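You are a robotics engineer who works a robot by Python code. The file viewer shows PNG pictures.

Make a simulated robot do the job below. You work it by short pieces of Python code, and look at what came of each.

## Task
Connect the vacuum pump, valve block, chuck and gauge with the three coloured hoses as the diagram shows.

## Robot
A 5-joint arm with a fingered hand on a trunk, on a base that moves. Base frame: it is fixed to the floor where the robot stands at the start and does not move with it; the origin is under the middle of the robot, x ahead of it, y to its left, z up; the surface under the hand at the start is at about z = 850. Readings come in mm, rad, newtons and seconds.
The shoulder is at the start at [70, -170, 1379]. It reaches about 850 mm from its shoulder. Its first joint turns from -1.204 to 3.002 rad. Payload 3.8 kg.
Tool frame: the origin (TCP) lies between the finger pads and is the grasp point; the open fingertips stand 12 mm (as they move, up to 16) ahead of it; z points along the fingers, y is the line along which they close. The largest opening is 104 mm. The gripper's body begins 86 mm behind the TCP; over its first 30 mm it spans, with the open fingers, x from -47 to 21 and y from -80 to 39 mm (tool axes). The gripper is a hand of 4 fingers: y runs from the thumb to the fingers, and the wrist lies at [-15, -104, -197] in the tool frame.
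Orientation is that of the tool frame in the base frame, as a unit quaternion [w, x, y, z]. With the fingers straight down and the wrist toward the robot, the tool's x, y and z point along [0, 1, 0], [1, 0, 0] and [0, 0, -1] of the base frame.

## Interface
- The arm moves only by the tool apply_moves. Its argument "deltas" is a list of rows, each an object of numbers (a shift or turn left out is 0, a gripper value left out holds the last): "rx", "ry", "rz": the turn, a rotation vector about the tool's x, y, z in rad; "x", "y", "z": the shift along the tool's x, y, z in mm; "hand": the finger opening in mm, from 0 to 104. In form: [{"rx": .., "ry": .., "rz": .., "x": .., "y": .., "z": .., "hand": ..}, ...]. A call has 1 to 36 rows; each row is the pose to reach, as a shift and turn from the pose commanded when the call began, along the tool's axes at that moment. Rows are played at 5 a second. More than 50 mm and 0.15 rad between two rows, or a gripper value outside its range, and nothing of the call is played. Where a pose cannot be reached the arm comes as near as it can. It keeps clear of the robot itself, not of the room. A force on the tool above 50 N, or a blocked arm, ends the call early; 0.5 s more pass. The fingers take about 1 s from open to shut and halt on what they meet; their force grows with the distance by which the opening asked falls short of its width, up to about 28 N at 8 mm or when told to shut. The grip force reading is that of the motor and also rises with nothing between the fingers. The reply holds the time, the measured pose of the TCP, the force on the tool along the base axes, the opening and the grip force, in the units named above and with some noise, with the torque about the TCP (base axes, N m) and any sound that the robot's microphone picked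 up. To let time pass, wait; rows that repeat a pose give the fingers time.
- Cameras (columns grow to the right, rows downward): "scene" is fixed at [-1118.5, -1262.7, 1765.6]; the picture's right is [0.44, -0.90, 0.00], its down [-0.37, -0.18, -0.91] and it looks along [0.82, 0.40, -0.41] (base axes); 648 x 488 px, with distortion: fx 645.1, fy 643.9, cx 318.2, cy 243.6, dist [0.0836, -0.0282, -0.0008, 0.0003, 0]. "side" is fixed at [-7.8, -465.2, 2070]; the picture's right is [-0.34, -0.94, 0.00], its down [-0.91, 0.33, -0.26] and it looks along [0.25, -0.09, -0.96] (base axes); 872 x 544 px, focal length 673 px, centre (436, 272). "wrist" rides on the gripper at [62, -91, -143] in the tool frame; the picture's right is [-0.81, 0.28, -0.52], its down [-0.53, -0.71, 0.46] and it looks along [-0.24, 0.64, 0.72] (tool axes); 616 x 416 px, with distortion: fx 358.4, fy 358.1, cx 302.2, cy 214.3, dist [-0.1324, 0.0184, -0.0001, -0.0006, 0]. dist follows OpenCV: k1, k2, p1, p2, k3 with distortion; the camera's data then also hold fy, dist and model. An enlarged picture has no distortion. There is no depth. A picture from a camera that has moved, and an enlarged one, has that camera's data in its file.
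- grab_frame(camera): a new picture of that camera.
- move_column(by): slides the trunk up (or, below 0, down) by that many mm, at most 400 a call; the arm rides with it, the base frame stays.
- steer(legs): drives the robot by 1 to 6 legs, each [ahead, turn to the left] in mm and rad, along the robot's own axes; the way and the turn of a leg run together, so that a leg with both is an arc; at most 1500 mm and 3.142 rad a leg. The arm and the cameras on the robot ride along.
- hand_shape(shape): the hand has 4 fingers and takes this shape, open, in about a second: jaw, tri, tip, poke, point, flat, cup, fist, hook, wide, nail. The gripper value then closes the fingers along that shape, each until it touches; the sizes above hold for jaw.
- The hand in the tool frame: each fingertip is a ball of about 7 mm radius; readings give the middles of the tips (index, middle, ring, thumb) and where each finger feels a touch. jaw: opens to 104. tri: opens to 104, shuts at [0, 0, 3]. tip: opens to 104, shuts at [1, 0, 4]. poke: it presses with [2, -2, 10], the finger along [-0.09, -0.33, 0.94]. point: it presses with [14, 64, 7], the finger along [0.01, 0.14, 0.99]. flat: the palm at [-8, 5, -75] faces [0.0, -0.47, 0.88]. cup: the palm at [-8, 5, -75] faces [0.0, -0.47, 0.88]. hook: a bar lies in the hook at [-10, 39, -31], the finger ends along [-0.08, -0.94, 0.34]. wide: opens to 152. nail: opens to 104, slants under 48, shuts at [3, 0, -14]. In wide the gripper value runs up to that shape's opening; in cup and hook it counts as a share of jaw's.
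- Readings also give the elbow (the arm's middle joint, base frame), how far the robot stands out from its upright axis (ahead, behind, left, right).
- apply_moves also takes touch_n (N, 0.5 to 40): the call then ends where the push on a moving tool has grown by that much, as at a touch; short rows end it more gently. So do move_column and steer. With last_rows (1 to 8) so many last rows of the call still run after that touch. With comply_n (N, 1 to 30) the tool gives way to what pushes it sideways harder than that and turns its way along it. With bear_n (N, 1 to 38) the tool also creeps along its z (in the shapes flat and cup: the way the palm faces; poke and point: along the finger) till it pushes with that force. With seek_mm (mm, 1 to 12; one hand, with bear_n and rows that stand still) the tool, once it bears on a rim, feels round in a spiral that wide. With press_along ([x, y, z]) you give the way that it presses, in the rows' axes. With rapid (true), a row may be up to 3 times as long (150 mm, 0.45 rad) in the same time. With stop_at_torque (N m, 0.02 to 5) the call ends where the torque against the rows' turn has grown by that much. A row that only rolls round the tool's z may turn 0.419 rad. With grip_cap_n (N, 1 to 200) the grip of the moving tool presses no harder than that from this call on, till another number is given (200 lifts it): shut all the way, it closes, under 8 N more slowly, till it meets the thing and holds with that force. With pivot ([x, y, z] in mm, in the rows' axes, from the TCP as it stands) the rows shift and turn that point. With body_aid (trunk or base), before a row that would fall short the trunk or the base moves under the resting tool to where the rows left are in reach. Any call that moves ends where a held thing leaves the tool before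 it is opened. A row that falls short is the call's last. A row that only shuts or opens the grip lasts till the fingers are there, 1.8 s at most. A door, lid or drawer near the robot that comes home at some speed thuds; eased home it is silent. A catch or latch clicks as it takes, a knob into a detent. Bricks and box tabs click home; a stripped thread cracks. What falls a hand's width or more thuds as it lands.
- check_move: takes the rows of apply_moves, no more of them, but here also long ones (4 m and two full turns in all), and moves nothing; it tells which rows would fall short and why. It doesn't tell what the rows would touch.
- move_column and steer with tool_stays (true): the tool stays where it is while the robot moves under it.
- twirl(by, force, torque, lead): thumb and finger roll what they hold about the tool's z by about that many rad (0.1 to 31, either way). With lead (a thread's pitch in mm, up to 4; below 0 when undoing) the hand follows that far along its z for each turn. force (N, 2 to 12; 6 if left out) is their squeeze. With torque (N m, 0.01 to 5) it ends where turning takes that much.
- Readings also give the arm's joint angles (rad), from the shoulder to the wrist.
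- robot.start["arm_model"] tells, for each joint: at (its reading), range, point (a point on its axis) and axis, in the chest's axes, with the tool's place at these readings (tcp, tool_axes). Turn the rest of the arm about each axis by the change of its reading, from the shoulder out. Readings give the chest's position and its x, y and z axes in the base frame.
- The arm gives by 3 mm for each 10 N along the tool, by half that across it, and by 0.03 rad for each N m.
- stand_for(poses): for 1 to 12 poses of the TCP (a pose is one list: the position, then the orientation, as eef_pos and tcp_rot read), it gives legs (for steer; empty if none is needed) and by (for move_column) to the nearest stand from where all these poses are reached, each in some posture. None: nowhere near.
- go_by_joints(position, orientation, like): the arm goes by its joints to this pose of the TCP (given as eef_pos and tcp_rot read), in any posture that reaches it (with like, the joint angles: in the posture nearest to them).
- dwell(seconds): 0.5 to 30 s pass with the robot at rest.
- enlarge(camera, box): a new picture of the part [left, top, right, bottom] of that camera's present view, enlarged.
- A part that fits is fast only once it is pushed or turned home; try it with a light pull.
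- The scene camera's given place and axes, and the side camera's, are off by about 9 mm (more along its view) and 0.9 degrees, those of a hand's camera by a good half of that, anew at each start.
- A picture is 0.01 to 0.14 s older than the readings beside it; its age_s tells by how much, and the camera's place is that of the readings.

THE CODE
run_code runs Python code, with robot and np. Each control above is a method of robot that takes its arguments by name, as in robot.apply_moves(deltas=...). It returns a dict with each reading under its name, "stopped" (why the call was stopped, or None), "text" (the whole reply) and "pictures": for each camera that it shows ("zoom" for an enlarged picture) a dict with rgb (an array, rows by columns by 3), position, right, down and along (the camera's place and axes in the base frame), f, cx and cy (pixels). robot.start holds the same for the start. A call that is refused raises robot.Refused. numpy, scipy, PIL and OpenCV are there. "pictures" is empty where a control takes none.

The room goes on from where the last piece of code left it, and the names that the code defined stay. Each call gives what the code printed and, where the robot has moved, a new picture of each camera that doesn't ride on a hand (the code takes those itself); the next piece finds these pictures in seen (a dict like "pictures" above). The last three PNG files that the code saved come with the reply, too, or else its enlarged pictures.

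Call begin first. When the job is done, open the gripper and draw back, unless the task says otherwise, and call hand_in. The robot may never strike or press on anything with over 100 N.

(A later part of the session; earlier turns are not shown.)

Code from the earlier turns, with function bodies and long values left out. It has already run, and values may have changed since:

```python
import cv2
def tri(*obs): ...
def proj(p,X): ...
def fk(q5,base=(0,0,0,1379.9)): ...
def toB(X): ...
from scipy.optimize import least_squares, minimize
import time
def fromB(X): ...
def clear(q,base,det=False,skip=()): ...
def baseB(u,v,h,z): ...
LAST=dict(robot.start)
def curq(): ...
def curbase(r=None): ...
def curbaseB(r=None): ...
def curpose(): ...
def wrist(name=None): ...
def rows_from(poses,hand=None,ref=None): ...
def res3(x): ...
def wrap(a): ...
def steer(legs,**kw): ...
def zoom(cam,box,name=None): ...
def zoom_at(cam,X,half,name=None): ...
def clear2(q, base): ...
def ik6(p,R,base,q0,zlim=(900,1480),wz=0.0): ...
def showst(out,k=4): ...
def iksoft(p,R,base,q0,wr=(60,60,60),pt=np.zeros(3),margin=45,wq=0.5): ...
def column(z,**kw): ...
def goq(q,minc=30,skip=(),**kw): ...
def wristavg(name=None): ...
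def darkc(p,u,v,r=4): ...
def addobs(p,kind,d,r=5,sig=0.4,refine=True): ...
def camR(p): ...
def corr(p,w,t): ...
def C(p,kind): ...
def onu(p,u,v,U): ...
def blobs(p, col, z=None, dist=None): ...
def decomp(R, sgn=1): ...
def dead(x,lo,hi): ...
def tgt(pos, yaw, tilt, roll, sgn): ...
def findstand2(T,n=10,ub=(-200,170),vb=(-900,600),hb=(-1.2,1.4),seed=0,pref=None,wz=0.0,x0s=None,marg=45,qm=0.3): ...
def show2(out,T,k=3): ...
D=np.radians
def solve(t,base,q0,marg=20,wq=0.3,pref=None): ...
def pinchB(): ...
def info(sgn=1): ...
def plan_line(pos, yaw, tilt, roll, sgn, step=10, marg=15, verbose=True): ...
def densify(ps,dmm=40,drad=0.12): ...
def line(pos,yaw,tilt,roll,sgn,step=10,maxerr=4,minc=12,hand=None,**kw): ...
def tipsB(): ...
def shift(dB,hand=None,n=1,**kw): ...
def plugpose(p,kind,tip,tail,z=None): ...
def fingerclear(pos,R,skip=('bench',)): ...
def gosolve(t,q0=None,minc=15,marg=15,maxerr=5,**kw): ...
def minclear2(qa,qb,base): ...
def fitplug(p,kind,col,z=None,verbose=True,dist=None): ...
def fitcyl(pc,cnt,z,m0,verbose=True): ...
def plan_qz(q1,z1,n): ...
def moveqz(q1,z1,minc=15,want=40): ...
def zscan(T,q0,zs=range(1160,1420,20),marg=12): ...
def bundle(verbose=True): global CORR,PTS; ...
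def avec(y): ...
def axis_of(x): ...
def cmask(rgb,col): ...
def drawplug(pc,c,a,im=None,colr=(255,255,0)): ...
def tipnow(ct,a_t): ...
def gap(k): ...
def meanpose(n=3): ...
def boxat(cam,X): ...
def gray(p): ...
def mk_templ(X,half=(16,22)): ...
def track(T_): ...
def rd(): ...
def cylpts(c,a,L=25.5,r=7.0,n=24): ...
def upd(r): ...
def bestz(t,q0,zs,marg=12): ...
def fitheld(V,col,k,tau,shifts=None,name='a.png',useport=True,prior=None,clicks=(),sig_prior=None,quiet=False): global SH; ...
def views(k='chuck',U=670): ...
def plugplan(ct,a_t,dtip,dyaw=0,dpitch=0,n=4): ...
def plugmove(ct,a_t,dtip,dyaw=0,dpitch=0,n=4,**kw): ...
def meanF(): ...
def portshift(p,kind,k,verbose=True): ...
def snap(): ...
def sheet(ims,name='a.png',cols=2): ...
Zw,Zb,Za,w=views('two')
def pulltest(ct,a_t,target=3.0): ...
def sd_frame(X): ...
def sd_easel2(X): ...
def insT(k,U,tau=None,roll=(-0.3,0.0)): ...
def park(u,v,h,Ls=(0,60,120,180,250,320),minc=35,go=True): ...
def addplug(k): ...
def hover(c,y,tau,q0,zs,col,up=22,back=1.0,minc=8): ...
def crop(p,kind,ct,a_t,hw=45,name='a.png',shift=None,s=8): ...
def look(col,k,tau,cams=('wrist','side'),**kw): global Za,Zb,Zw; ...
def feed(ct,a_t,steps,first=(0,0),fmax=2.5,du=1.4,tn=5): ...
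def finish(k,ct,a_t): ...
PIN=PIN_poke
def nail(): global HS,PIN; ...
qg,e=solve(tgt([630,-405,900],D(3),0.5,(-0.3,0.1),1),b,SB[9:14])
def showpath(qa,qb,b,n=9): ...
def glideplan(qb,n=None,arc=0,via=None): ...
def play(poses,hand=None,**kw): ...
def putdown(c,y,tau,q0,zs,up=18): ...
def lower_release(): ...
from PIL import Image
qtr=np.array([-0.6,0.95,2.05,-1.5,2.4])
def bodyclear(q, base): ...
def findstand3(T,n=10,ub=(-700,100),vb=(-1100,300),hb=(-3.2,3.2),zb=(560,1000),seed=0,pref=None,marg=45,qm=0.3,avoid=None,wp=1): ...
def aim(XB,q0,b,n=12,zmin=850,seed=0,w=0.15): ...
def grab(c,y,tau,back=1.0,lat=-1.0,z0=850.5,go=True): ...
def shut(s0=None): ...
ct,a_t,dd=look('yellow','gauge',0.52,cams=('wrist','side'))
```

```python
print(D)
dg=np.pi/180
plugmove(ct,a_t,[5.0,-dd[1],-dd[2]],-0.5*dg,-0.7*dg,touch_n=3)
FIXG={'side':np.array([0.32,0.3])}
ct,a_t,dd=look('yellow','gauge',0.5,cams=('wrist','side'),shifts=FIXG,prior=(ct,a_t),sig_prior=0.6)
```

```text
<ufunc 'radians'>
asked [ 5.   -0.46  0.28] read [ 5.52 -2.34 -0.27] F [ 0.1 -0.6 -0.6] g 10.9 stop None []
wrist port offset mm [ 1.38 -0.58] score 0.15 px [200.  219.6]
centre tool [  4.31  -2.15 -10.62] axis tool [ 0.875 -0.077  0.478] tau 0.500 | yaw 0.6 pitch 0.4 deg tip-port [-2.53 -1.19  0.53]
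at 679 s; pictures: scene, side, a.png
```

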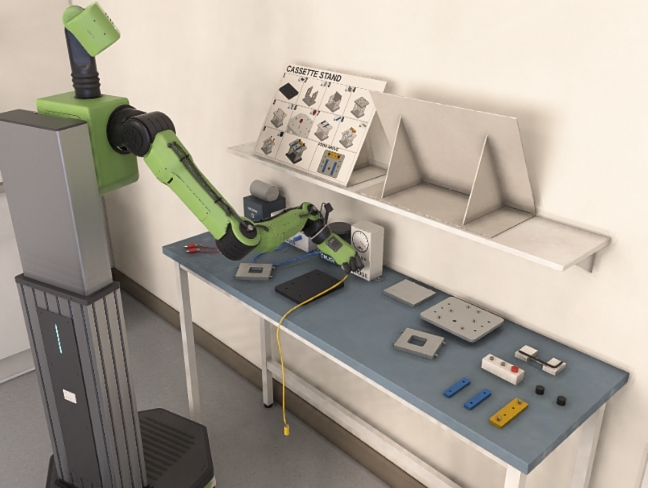

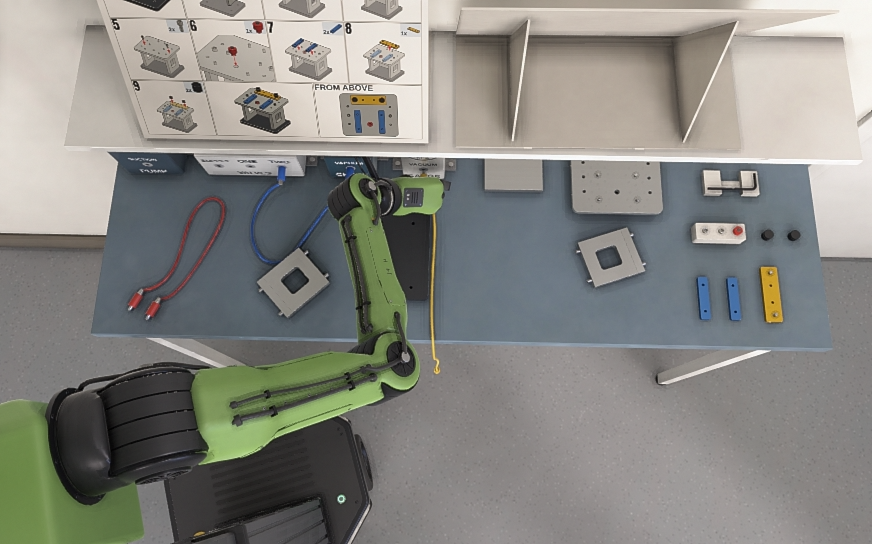

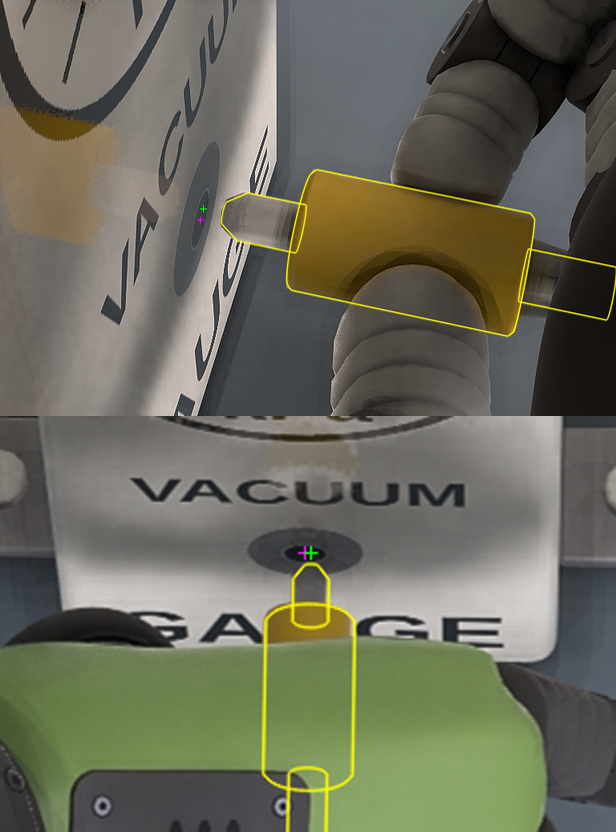

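```python
F0=meanF();print(F0)
feed(ct,a_t,4,first=(1.0,-0.4))
```

```text
[ 0.332 -0.054 -0.1  ]
asked [ 1.4  1.  -0.4] read [ 0.81  1.14 -0.96] F [ 0.   1.  -0.7] g 10.8 stop None []
   F [-0.97  0.13  0.01] w 6.8
asked [1.4 0.  0. ] read [ 1.78 -0.17  0.2 ] F [-1.5  0.6  0.2] g 10.9 stop None []
   F [-1.47 -0.15 -0.49] w 6.7
asked [ 1.4   0.   -0.03] read [ 0.24  0.2  -0.1 ] F [-2.1 -0.8 -0.5] g 10.2 stop None []
   F [-1.95 -0.09 -0.21] w 6.7
asked [1.4 0.  0. ] read [ 1.16 -1.05  0.1 ] F [-1.6 -0.2 -1. ] g 18.7 stop None []
   F [-2.2  -0.68 -0.13] w 6.2
at 686 s; pictures: scene, side, a.png
```

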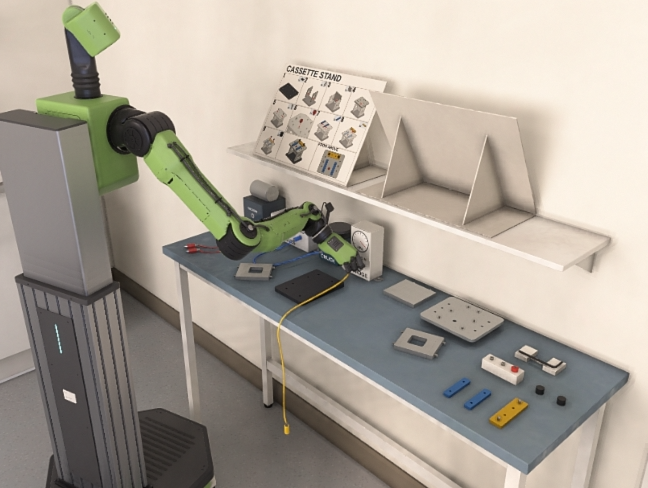

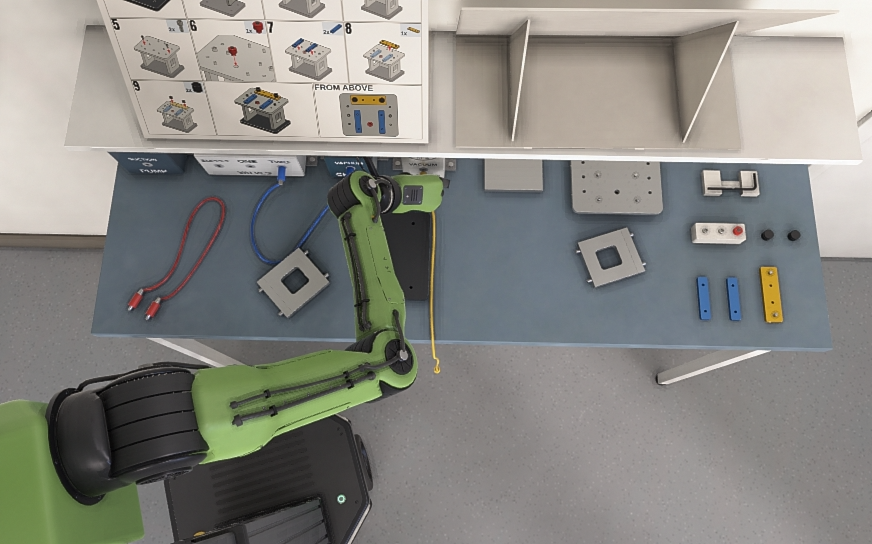

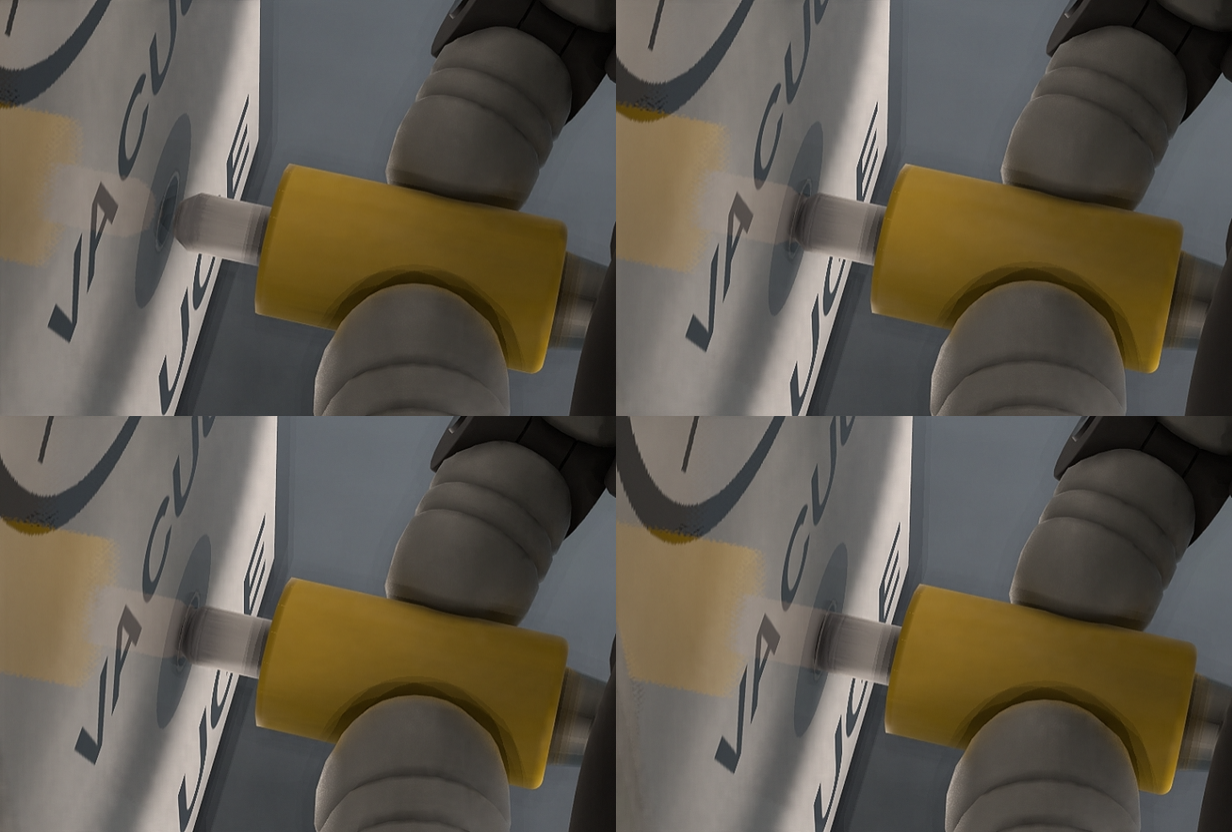

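```python
h=feed(ct,a_t,10,fmax=15,tn=7,first=(-0.1,0));print(h)
```

```text
asked [ 1.4 -0.1  0. ] read [1.06 0.11 0.01] F [-4.1 -0.3  0.3] g 24.3 stop None []
   F [-4.35 -0.48 -0.18] w 6.0
asked [ 1.4  -0.03  0.  ] read [ 0.12 -0.01  0.26] F [-4.8  0.1 -0.7] g 23.6 stop None []
   F [-5.51 -0.39 -1.1 ] w 6.0
asked [ 1.4   0.   -0.24] read [ 0.8  -0.18  0.6 ] F [-6.7 -1.3 -2.1] g 23.7 stop None []
   F [-6.82 -1.31 -1.24] w 6.0
asked [ 1.4  -0.32 -0.29] read [-0.01 -0.27 -0.16] F [-7.7  0.5 -1.4] g 24.3 stop None []
   F [-7.92  0.85 -0.19] w 6.0
asked [1.4  0.16 0.  ] read [ 0.17  0.33 -0.19] F [-8.6 -0.  -0.2] g 24.0 stop None []
   F [-8.26 -0.82  0.08] w 6.0
asked [ 1.4  -0.15  0.  ] read [ 0.72 -0.65  0.16] F [-9.1  0.5 -0.1] g 23.4 stop None []
   F [-9.47  0.31  0.72] w 6.1
asked [1.4  0.   0.11] read [ 1.4   0.91 -0.79] F [-11.3  -0.5   0.2] g 24.3 stop None []
   F [-11.58   0.39  -0.51] w 6.1
asked [ 1.4   0.   -0.04] read [ 2.55 -0.9   0.45] F [-8.7  1.  -0.5] g 23.7 stop None ['heard: snap']
   F [-9.42 -0.29  0.34] w 6.1
True
at 698 s; pictures: scene, side, a.png
```

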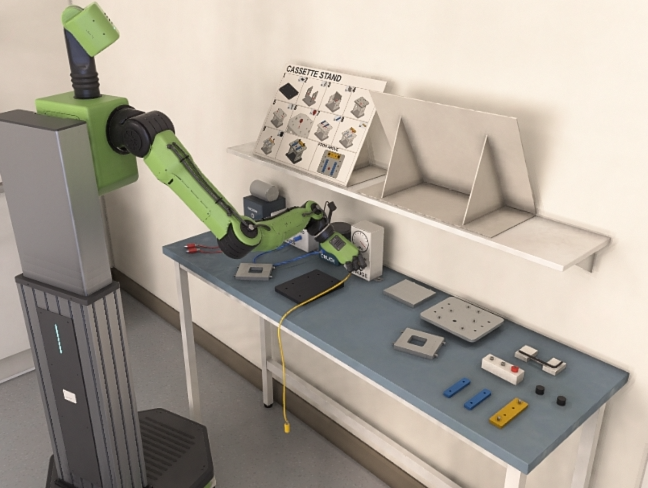

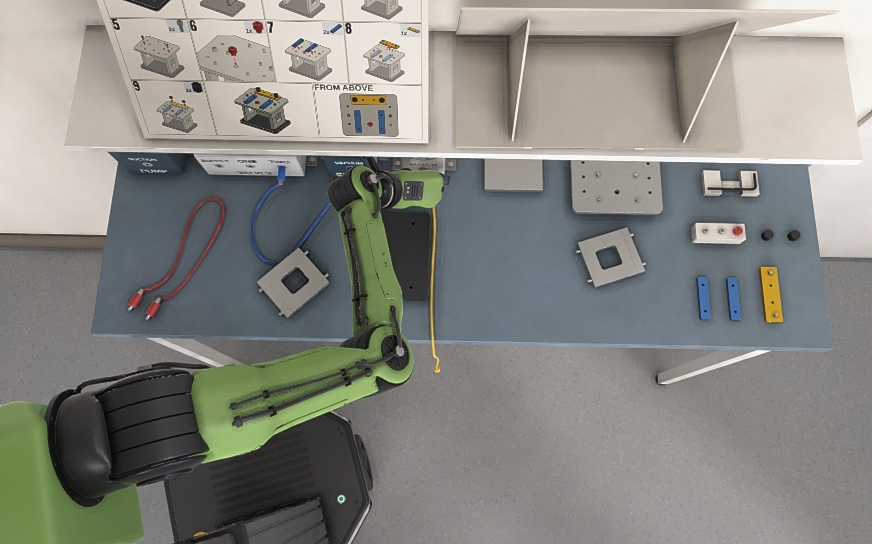

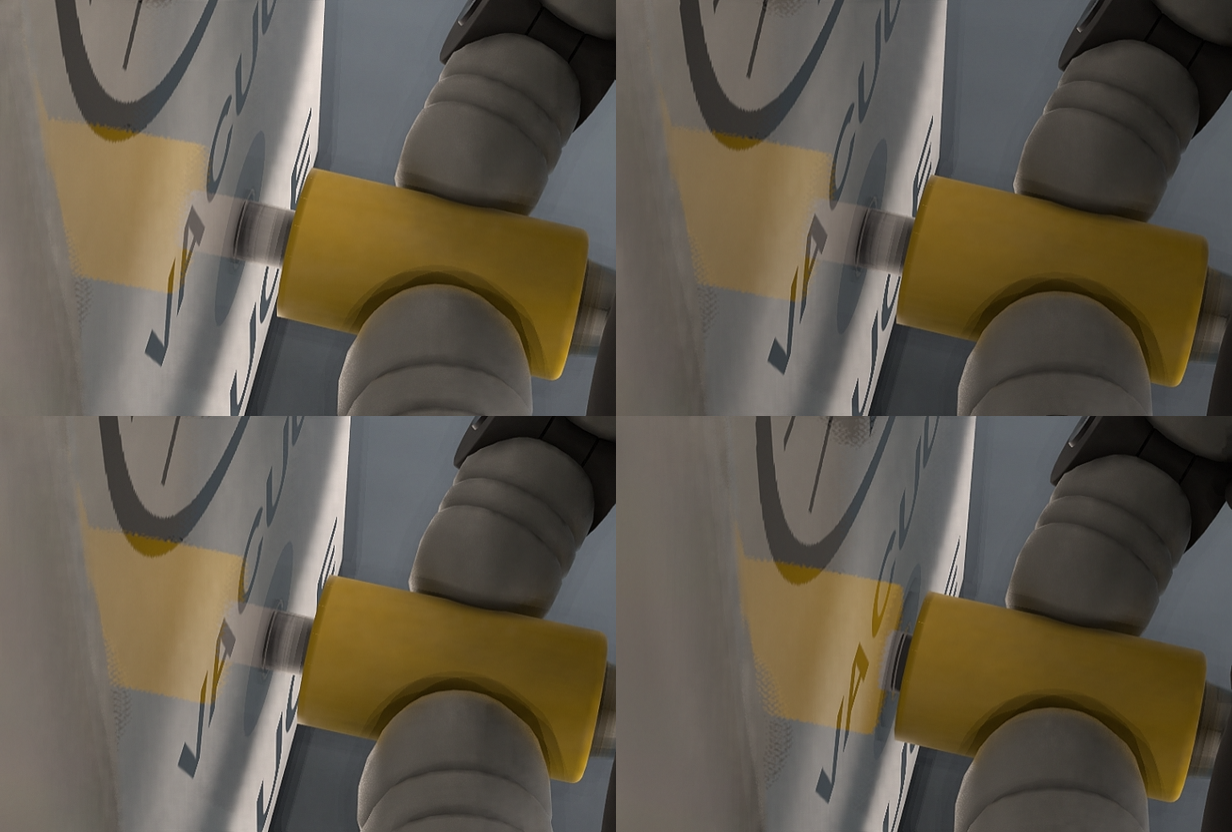

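```python
plugmove(ct,a_t,[1.8,0,0],n=2,touch_n=7);print('F',meanF().round(2));s0=snap()
plugmove(ct,a_t,[1.4,0,0],n=2,touch_n=7);print('F',meanF().round(2));s1=snap()
s2=pulltest(ct,a_t,target=3.0);s3=snap();sheet([s0,s1,s2,s3])
```

```text
asked [1.8 0.  0. ] read [-0.14  0.91  0.7 ] F [-9.8 -0.6  0.7] g 24.6 stop None []
F [-10.17   0.38   0.02]
asked [1.4 0.  0. ] read [ 0.19  0.02 -0.03] F [-13.9  -0.4   1.3] g 23.9 stop None []
F [-13.98   0.07   1.53]
F [-13.77  -0.54   2.11]
asked [-1.8  0.   0. ] read [-0.04  0.14  0.1 ] F [-9.2 -2.5  1.1] g 24.0 stop None []
F [-8.88 -1.96  1.38]
asked [-1.8  0.   0. ] read [-0.15  0.01  0.09] F [-6.4 -3.4  1.2] g 23.8 stop None []
F [-5.79 -2.79  0.99]
asked [-1.8  0.   0. ] read [-0.34  0.02 -0.03] F [-3.3 -3.  -0.5] g 23.6 stop None []
F [-3.13 -2.22  0.23]
asked [-1.8  0.   0. ] read [-0.88 -0.23 -0.4 ] F [-0.9 -0.5  1.5] g 24.3 stop None []
F [-0.02 -2.51  0.52]
asked [-1.  0.  0.] read [-0.25  0.01 -0.05] F [ 1.2 -2.   0.8] g 24.1 stop None []
F [ 2.27 -1.18  1.22]
asked [-1.  0.  0.] read [-1.18  0.83 -0.2 ] F [ 2.7 -1.   1.6] g 23.9 stop None []
F [ 4.23 -1.35 -0.38]
asked [1.9 0.  0. ] read [-0.17 -0.43  0.3 ] F [-0.2 -0.8 -0.4] g 10.5 stop None []
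F [-0.46  0.21 -0.92]
at 711 s; pictures: scene, side, a.png
```

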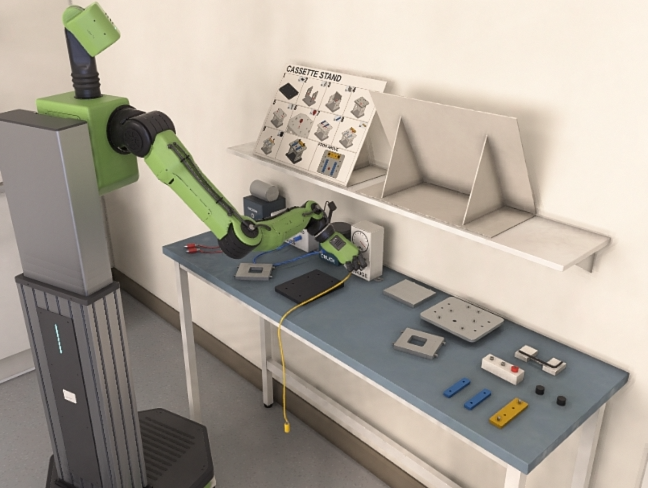

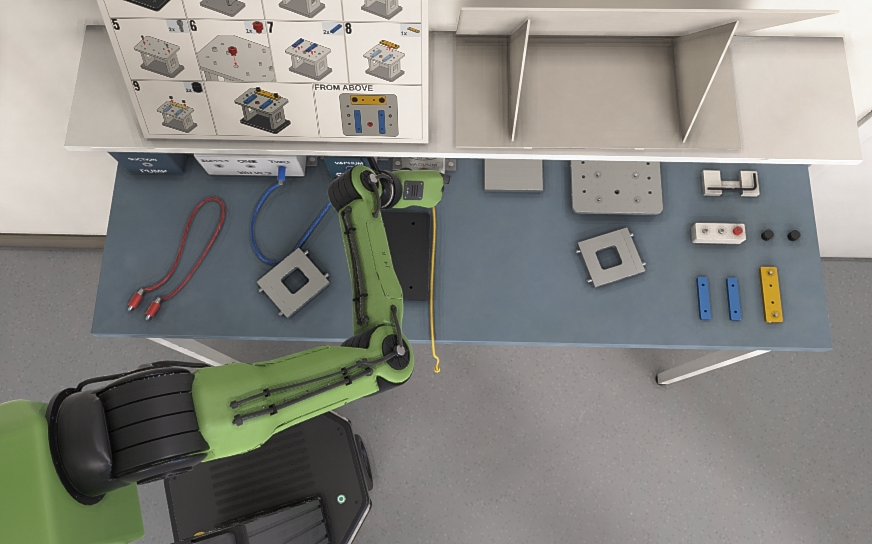

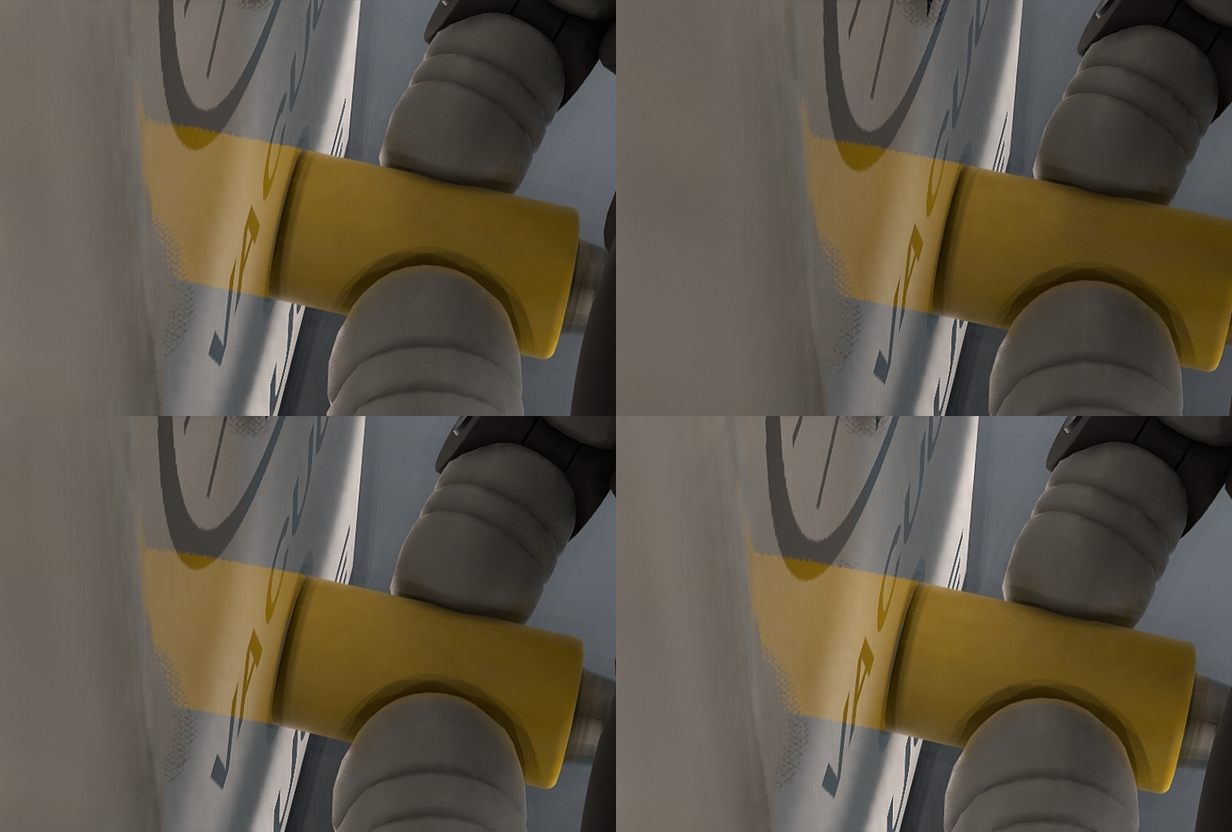

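```python
upd(robot.apply_moves(deltas=[{'hand':12},{'hand':18},{'hand':25}]));info();addplug('gauge')
p=pinchB()
line([p[0]-12,p[1],p[2]+25],(-0.1,0.05),(0.45,0.6),(-0.15,0.12),1,step=8)
line([590,-390,960],(-0.1,0.2),(0.35,0.6),(-0.15,0.12),1,step=15)
moveqz(qtr,1420,minc=20);info()
Zs=zoom('scene',[255,385,325,455],'a.png');Zd=zoom('side',[395,335,480,390],'b.png')
```

```text
t 713.0 stop None pinch [ 666.  -398.8  899.8] ytr [-0.071  0.502  0.036] F [-1.1 -0.7 -0.3] w 25.3 g 0.0 q [ 0.04  0.75  1.48 -1.36  2.16] z 1333.3 clr 29
plan n 4 err 0.0 clr 24 dq 0.03 end ytr [-0.056  0.482 -0.024] q [-0.01  0.8   1.6  -1.46  2.16]
t 714.8 stop None pinch [ 652.9 -398.8  921.2] ytr [-0.053  0.48  -0.023] F [-0.7 -0.5 -0.1] w 25.3 g 0.1 q [-0.02  0.8   1.59 -1.46  2.15] z 1333.3 clr 25
plan n 5 err 0.0 clr 25 dq 0.06 end ytr [-0.058  0.401 -0.15 ] q [-0.19  0.89  1.89 -1.73  2.21]
t 716.3 stop None pinch [ 589.4 -388.8  962.2] ytr [-0.056  0.405 -0.154] F [ 0.2  0.2 -0.4] w 25.3 g 0.0 q [-0.18  0.9   1.9  -1.74  2.21] z 1333.3 clr 26
moveqz steps 2 clr 23
t 719.1 stop None pinch [ 496.2 -368.   982.1] ytr [ 0.13   0.349 -0.076] F [ 0.  -0.3  0.2] w 25.3 g 0.0 q [-0.59  0.95  2.05 -1.51  2.4 ] z 1417.6 clr 73
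at 719 s; pictures: scene, side, a.png, b.png
```

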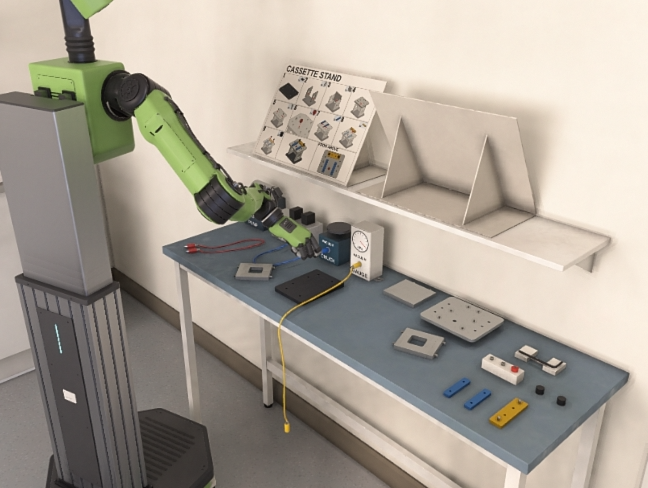

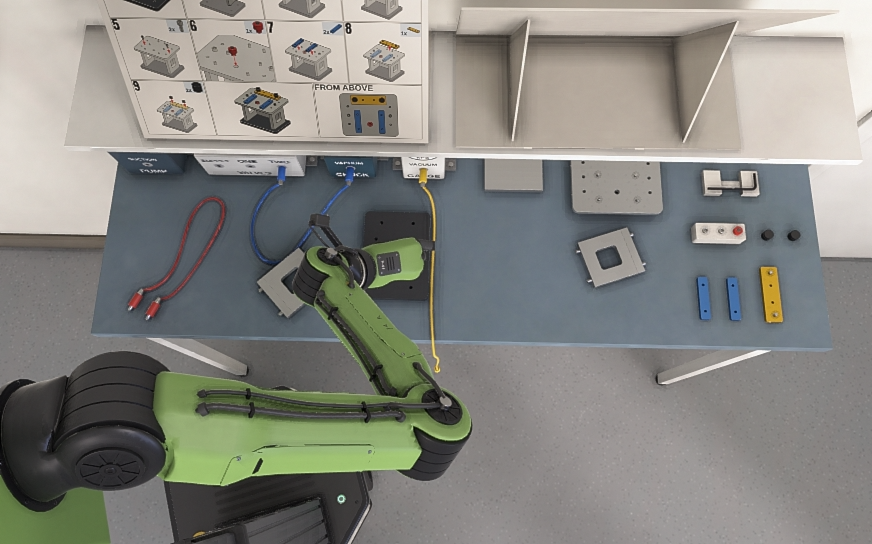

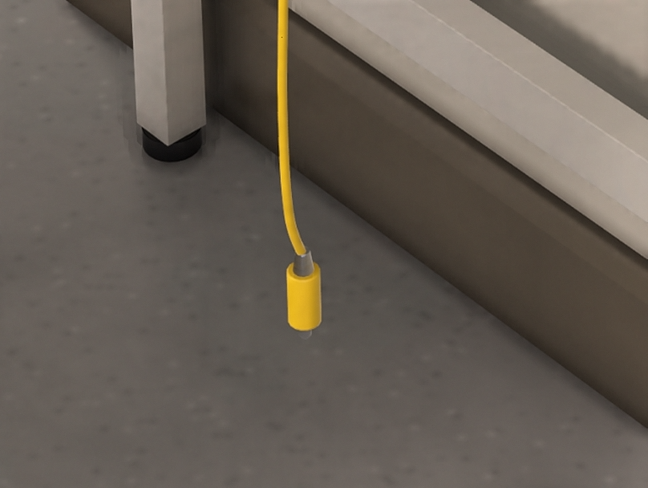

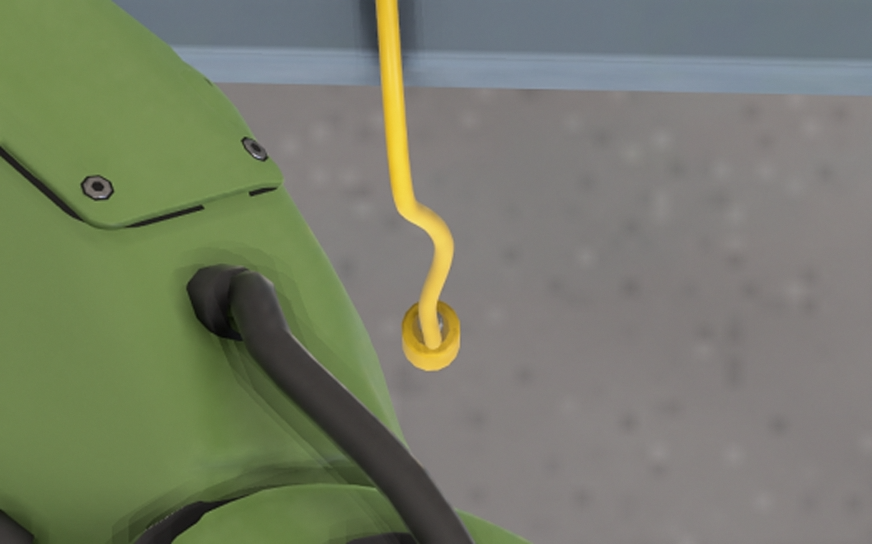

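```python
XB_=tri((C(Zs,'scene'),304.5,297),(C(Zd,'side'),431,336));print(XB_)
PB=toB(XB_[0] if isinstance(XB_,tuple) else XB_);print(PB)
def tgtV(pos,tau,az=None,tol=0.0):
    P_=fromB(pos);at=np.array([np.cos(tau),0,np.sin(tau)])
    def f(p,R):
        a=toB(R@at);o=np.r_[p+R@PIN-P_,200*dead(a[:2],-tol,tol),200*max(0,a[2]+0.9)]
        if az is not None:
            z=toB(R[:,2]);m=(az[0]+az[1])/2;o=np.r_[o,200*dead(m+wrap(np.arctan2(z[1],z[0])-m),*az)]
        return o
    f.sgn=1;f.pos=P_;return f
T=[tgtV(PB+[0,0,2],0.5)]
t0=time.time();out=findstand3(T,n=30,ub=(-600,100),vb=(-900,500),hb=(-1.6,2.0),pref=np.array([-100,0,0.3]),zb=(600,1300),marg=60);print(time.time()-t0)
def showV(out,k=10):
    last=None
    for c,x in out:
        if last is not None and np.abs(x[3:8]-last[3:8]).max()<0.15: continue
        last=x;b=baseB(*x[:3],x[8]);p,R,J=fk(x[3:8],b);z=toB(R[:,2]);print(round(c,3),x[:3].round(2),x[3:9].round(2),'az %.2f'%np.arctan2(z[1],z[0]),'clr',round(clear(x[3:8],b).min()),round(bodyclear(x[3:8],b).min()),'elbow',toB(J[2]).round(0));k-=1
        if not k:break
showV(out)
```

```text
(array([ 178.244, -528.94 ,  486.881]), [0.8, 0.8])
[ 357.331 -428.793  486.881]
55.95382070541382
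0.0 [-134.33   -6.28    0.22] [ -0.63   1.24   1.27   0.82  -0.28 882.01] az 0.05 clr 184 343 elbow [   2. -478.  776.]
0.0 [-133.34  -27.79    0.24] [ -0.71   1.49   1.18   1.24  -0.29 802.02] az 0.47 clr 149 329 elbow [  59. -504.  763.]
0.0 [-140.25  -11.87    0.2 ] [ -0.51   0.98   1.38   0.38  -0.35 943.61] az -0.34 clr 196 305 elbow [ -47. -453.  764.]
0.001 [-165.43   45.05    0.37] [ -0.49   1.03   0.85   0.9   -0.29 946.25] az -0.18 clr 192 374 elbow [  13. -379.  778.]
0.001 [-126.18  -19.04    0.1 ] [  -0.19    0.53    1.13    0.2    -0.69 1056.37] az -0.73 clr 195 258 elbow [ -48. -353.  763.]
0.002 [-140.8    45.77    0.07] [ -0.54   1.45   1.36   0.77  -0.08 788.21] az -0.04 clr 188 374 elbow [ -31. -454.  740.]
0.002 [-202.67   27.08    0.18] [ -0.31   0.97   1.44  -0.02  -0.24 904.87] az -0.67 clr 196 324 elbow [ -85. -408.  712.]
0.002 [-149.04   -4.94    0.01] [ -0.16   0.57   1.49  -0.21  -0.64 966.38] az -0.86 clr 194 267 elbow [ -91. -356.  679.]
0.002 [-167.84  104.79    0.14] [ -0.26   0.92   1.19   0.15  -0.27 940.3 ] az -0.77 clr 195 346 elbow [ -60. -324.  735.]
0.003 [-133.01   47.04    0.63] [ -0.56   1.     1.42  -1.55   1.   941.35] az -2.09 clr 98 310 elbow [ 134. -322.  771.]
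at 719 s; pictures: none, as the robot has not moved
```

```python
b=curbaseB();Lb=230
bs=np.r_[b[:2]-Lb*np.array([np.cos(b[2]),np.sin(b[2])]),b[2]];print(bs)
q0=np.array([-0.63,1.24,1.27,0.82,-0.28])
for z in (800,840,880,920,960):
    B=baseB(*bs,z);q,e=solve(tgtV(PB+[0,0,2],0.52),B,q0,marg=60);p,R,J=fk(q,B);zz=toB(R[:,2]);az=np.arctan2(zz[1],zz[0])
    q2,e2=solve(tgtV(PB+[0,0,2]-70*avec(az),0.52),B,q,marg=60);R2=fk(q2,B)[1];z2=toB(R2[:,2])
    print(z,q.round(2),round(e,2),'az %.2f'%az,round(clear(q,B).min()),'| stage',q2.round(2),round(e2,2),'az %.2f'%np.arctan2(z2[1],z2[0]))
```

```text
[-152.523  -61.863    0.309]
800 [-0.74  1.52  1.17  1.29 -0.3 ] 0.0 az 0.59 132 | stage [-0.89  1.54  1.01  1.58 -0.48] 0.0 az 0.77
840 [-0.72  1.41  1.23  1.09 -0.3 ] 0.0 az 0.42 150 | stage [-0.87  1.45  1.1   1.39 -0.47] 0.0 az 0.64
880 [-0.69  1.28  1.29  0.88 -0.3 ] 0.0 az 0.23 170 | stage [-0.85  1.33  1.2   1.19 -0.46] 0.0 az 0.48
920 [-0.64  1.13  1.34  0.67 -0.32] 0.0 az 0.02 183 | stage [-0.8   1.19  1.28  0.97 -0.46] 0.0 az 0.29
960 [-0.56  0.97  1.34  0.48 -0.37] 0.0 az -0.18 189 | stage [-0.74  1.03  1.35  0.74 -0.48] 0.0 az 0.08
at 719 s; pictures: none, as the robot has not moved
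```

```python
B=baseB(*bs,865);qV,e=solve(tgtV(PB+[0,0,2],0.52),B,q0,marg=60);print(qV,e)
steer([[-310,0]]);print(curbaseB())
b=curbase();qa=curq()
for t in np.linspace(0,1,7):
    q=qa+(qV-qa)*t;p,R,J=fk(q,b);print(toB(p+R@PIN).round(0),'clr',round(clear(q,b).min()),round(bodyclear(q,b).min()))
print([(z,round(clear(qV,(b[0],b[1],b[2],z)).min())) for z in range(1420,860,-60)])
```

```text
[-0.701  1.331  1.271  0.962 -0.297] 9.967233461338765e-05
[-234.297  -88.652    0.305 1417.7  ]
[ 194. -466.  984.] clr 204 728
[ 231. -458.  962.] clr 153 711
[ 256. -454.  953.] clr 125 707
[ 271. -454.  955.] clr 120 717
[ 280. -456.  970.] clr 132 742
[ 282. -458.  999.] clr 158 777
[ 274. -458. 1042.] clr 198 801
[(1420, 200), (1360, 146), (1300, 99), (1240, 71), (1180, 71), (1120, 81), (1060, 106), (1000, 135), (940, 170), (880, 209)]
at 721 s; pictures: scene, side
```

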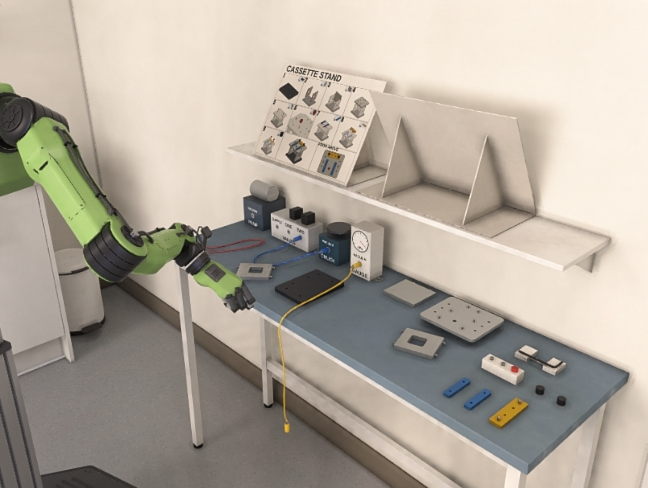

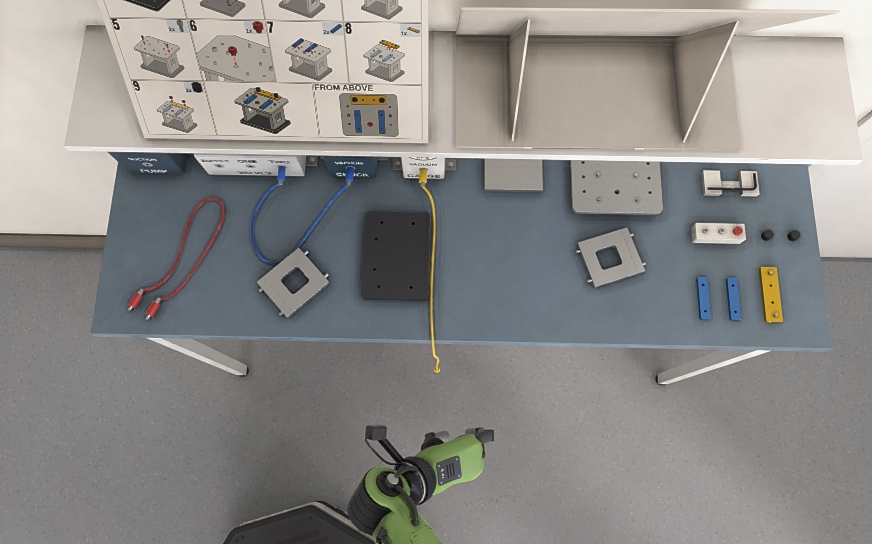

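```python
r=goq(qV);print(curq().round(2),pinchB().round(1))
if not r['stopped']:
    column(1100);column(curbase()[3]-(pinchB()[2]-489))
p,R=curpose();print(curq().round(2),pinchB().round(1),curbaseB(),toB(R@np.array([np.cos(.52),0,np.sin(.52)])).round(3))
w=wrist('a.png')
```

```text
[-0.7   1.33  1.26  0.97 -0.3 ] [ 271.4 -458.4 1041.5]
[-0.7   1.33  1.27  0.96 -0.3 ] [ 272.4 -460.   490.2] [-235.792  -87.838    0.305  867.3  ] [ 0.003 -0.002 -1.   ]
at 737 s; pictures: scene, side, a.png
```

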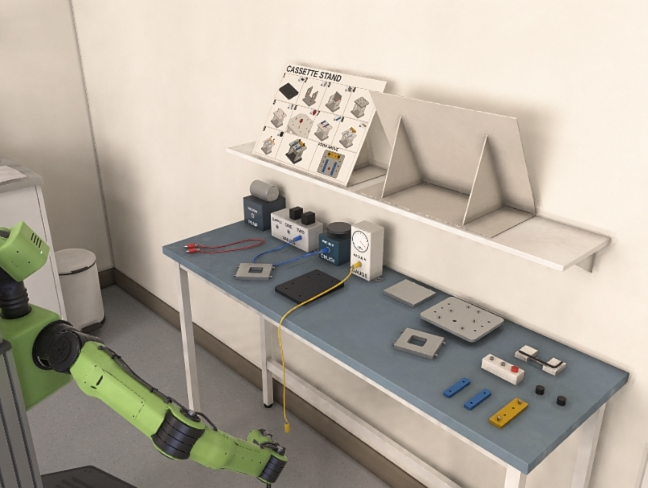

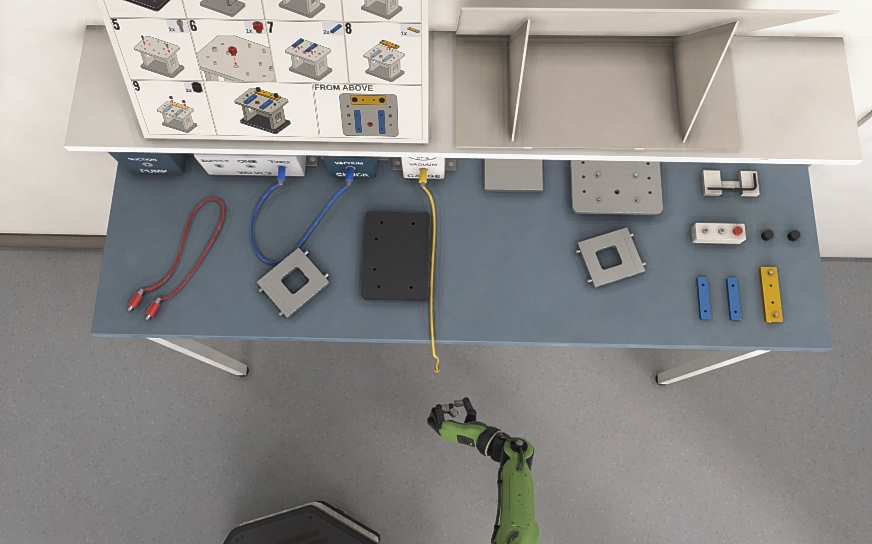

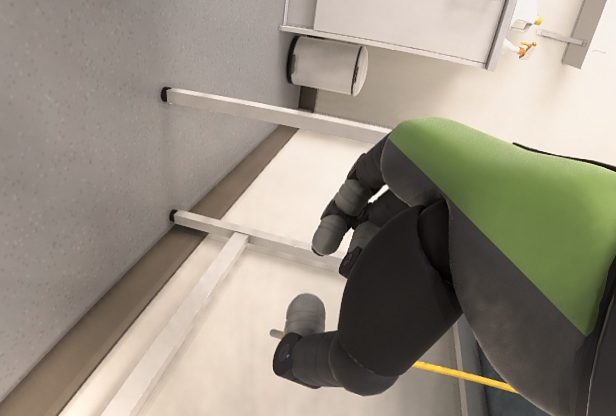

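```python
steer([[58,0]]);upd(robot.dwell(seconds=0.6));print(pinchB().round(1),curbaseB())
def hang_look(name='a.png'):
    global Zs,Zd,Zw
    p,R=curpose();X=fromB((PB+pinchB())/2)
    Zd=zoom_at('side',X,72.6);Zs=zoom_at('scene',X,54)
    w=wrist();c=proj(C(w,'wrist'),fromB(PB))[0];Zw=zoom('wrist',[c[0]-75,c[1]-65,c[0]+75,c[1]+36])
    ims=[]
    for pic,kind in ((Zw,'wrist'),(Zd,'side'),(Zs,'scene')):
        pc=C(pic,kind);im=drawplug(pc,fromB(PB),np.array([0,0,-1.]))
        for t in (0,3):
            Xf=p+R@np.array(LAST['fingertips'][t]);u=proj(pc,Xf)[0];rad=7*pic['f']/((Xf-pc['position'])@pc['along']);cv2.circle(im,(int(round(u[0])),int(round(u[1]))),int(round(rad)),(255,0,255),1)
        ims.append(im)
    Image.fromarray(ims[0]).save('a.png');Image.fromarray(ims[1]).save('b.png');Image.fromarray(ims[2]).save('c.png')
hang_look()
```

```text
[ 328.4 -439.8  489. ] [-179.282  -70.657    0.305  865.8  ]
at 738 s; pictures: scene, side, a.png, b.png, c.png
```

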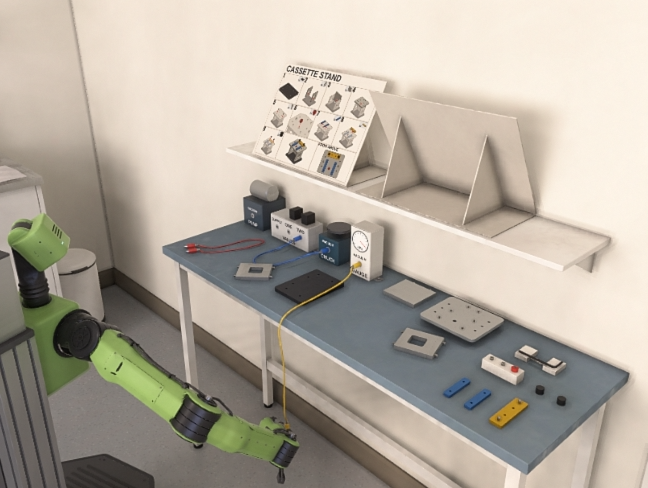

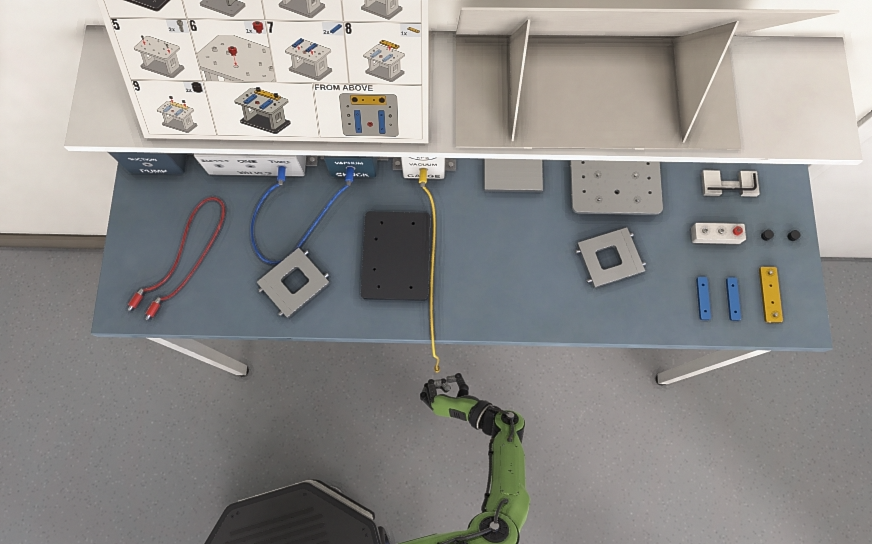

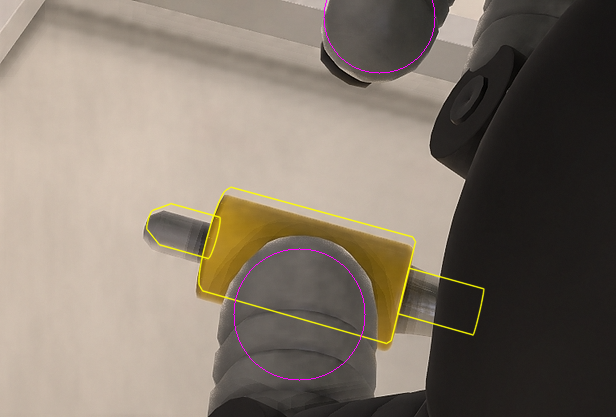

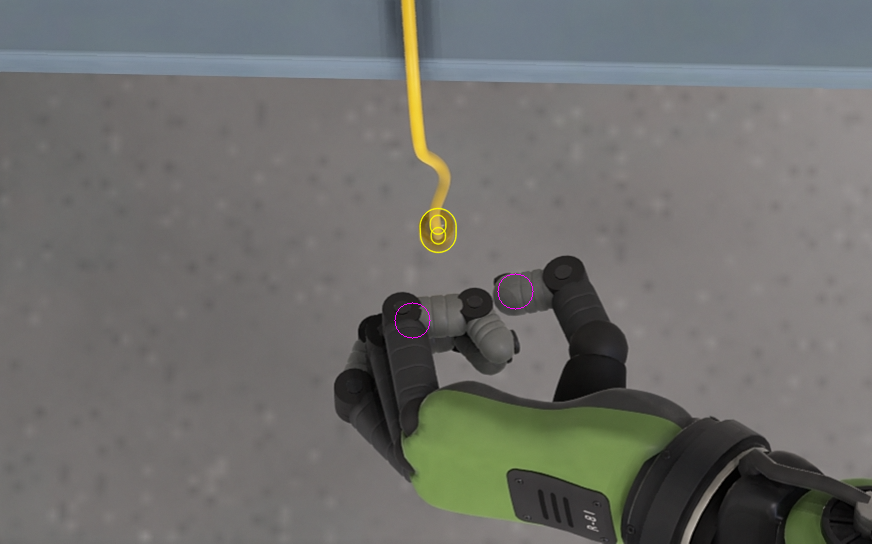

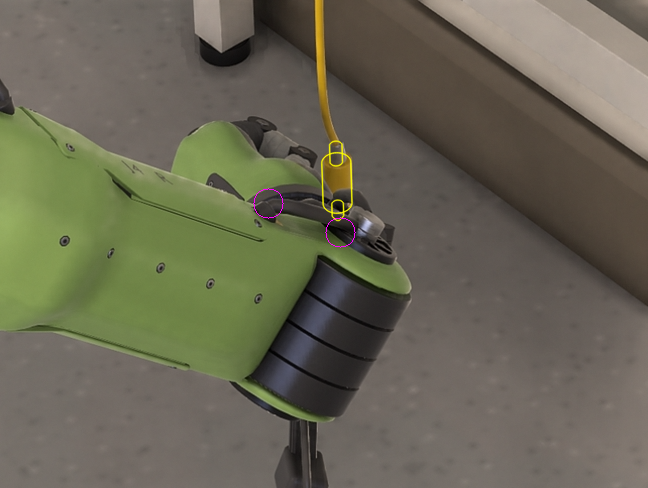

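```python
def vmove(cen,tau,n=4,ctool=None,**kw):
    # bring the tool point where the plug centre should sit to cen, plug axis straight down
    at=np.array([np.cos(tau),0,np.sin(tau)]);ctool=PIN+[0,-1.0,0.5]+2.5*at if ctool is None else ctool
    b=curbase();q=curq();p0,R0_,_=fk(q,b);pm,Rm=curpose();X0=toB(pm+Rm@ctool);Xm=toB(p0+R0_@ctool);a0=toB(R0_@at);ps=[]
    for k in range(1,n+1):
        s=k/n
        def f(qq):
            p,R,_=fk(qq,b);return np.r_[toB(p+R@ctool)-Xm-s*(np.array(cen)-X0),200*(toB(R@at)[:2]-(1-s)*a0[:2])]
        so=least_squares(f,q);q=so.x;assert np.abs(so.fun).max()<0.3;ps.append(fk(q,b)[:2])
    r=upd(robot.apply_moves(deltas=rows_from(ps,ref=(p0,R0_)),**kw));upd(robot.dwell(seconds=0.6))
    p,R=curpose();print('stop',r['stopped'],'slot',toB(p+R@ctool).round(1),'axis',toB(R@at).round(3),'az %.2f'%azim(),'q',curq().round(2))
def azim():
    z=toB(curpose()[1][:,2]);return np.arctan2(z[1],z[0])
vmove(PB-24*avec(azim()),0.42)
vmove(PB-12*avec(azim()),0.42,n=3)
hang_look()
```

```text
stop None slot [ 333.1 -437.   486.8] axis [-0.     0.003 -1.   ] az 0.29 q [-0.65  1.26  1.26  0.98 -0.37]
stop None slot [ 346.7 -431.6  487.4] axis [ 0.  0. -1.] az 0.23 q [-0.62  1.25  1.29  0.9  -0.35]
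at 742 s; pictures: scene, side, a.png, b.png, c.png
```

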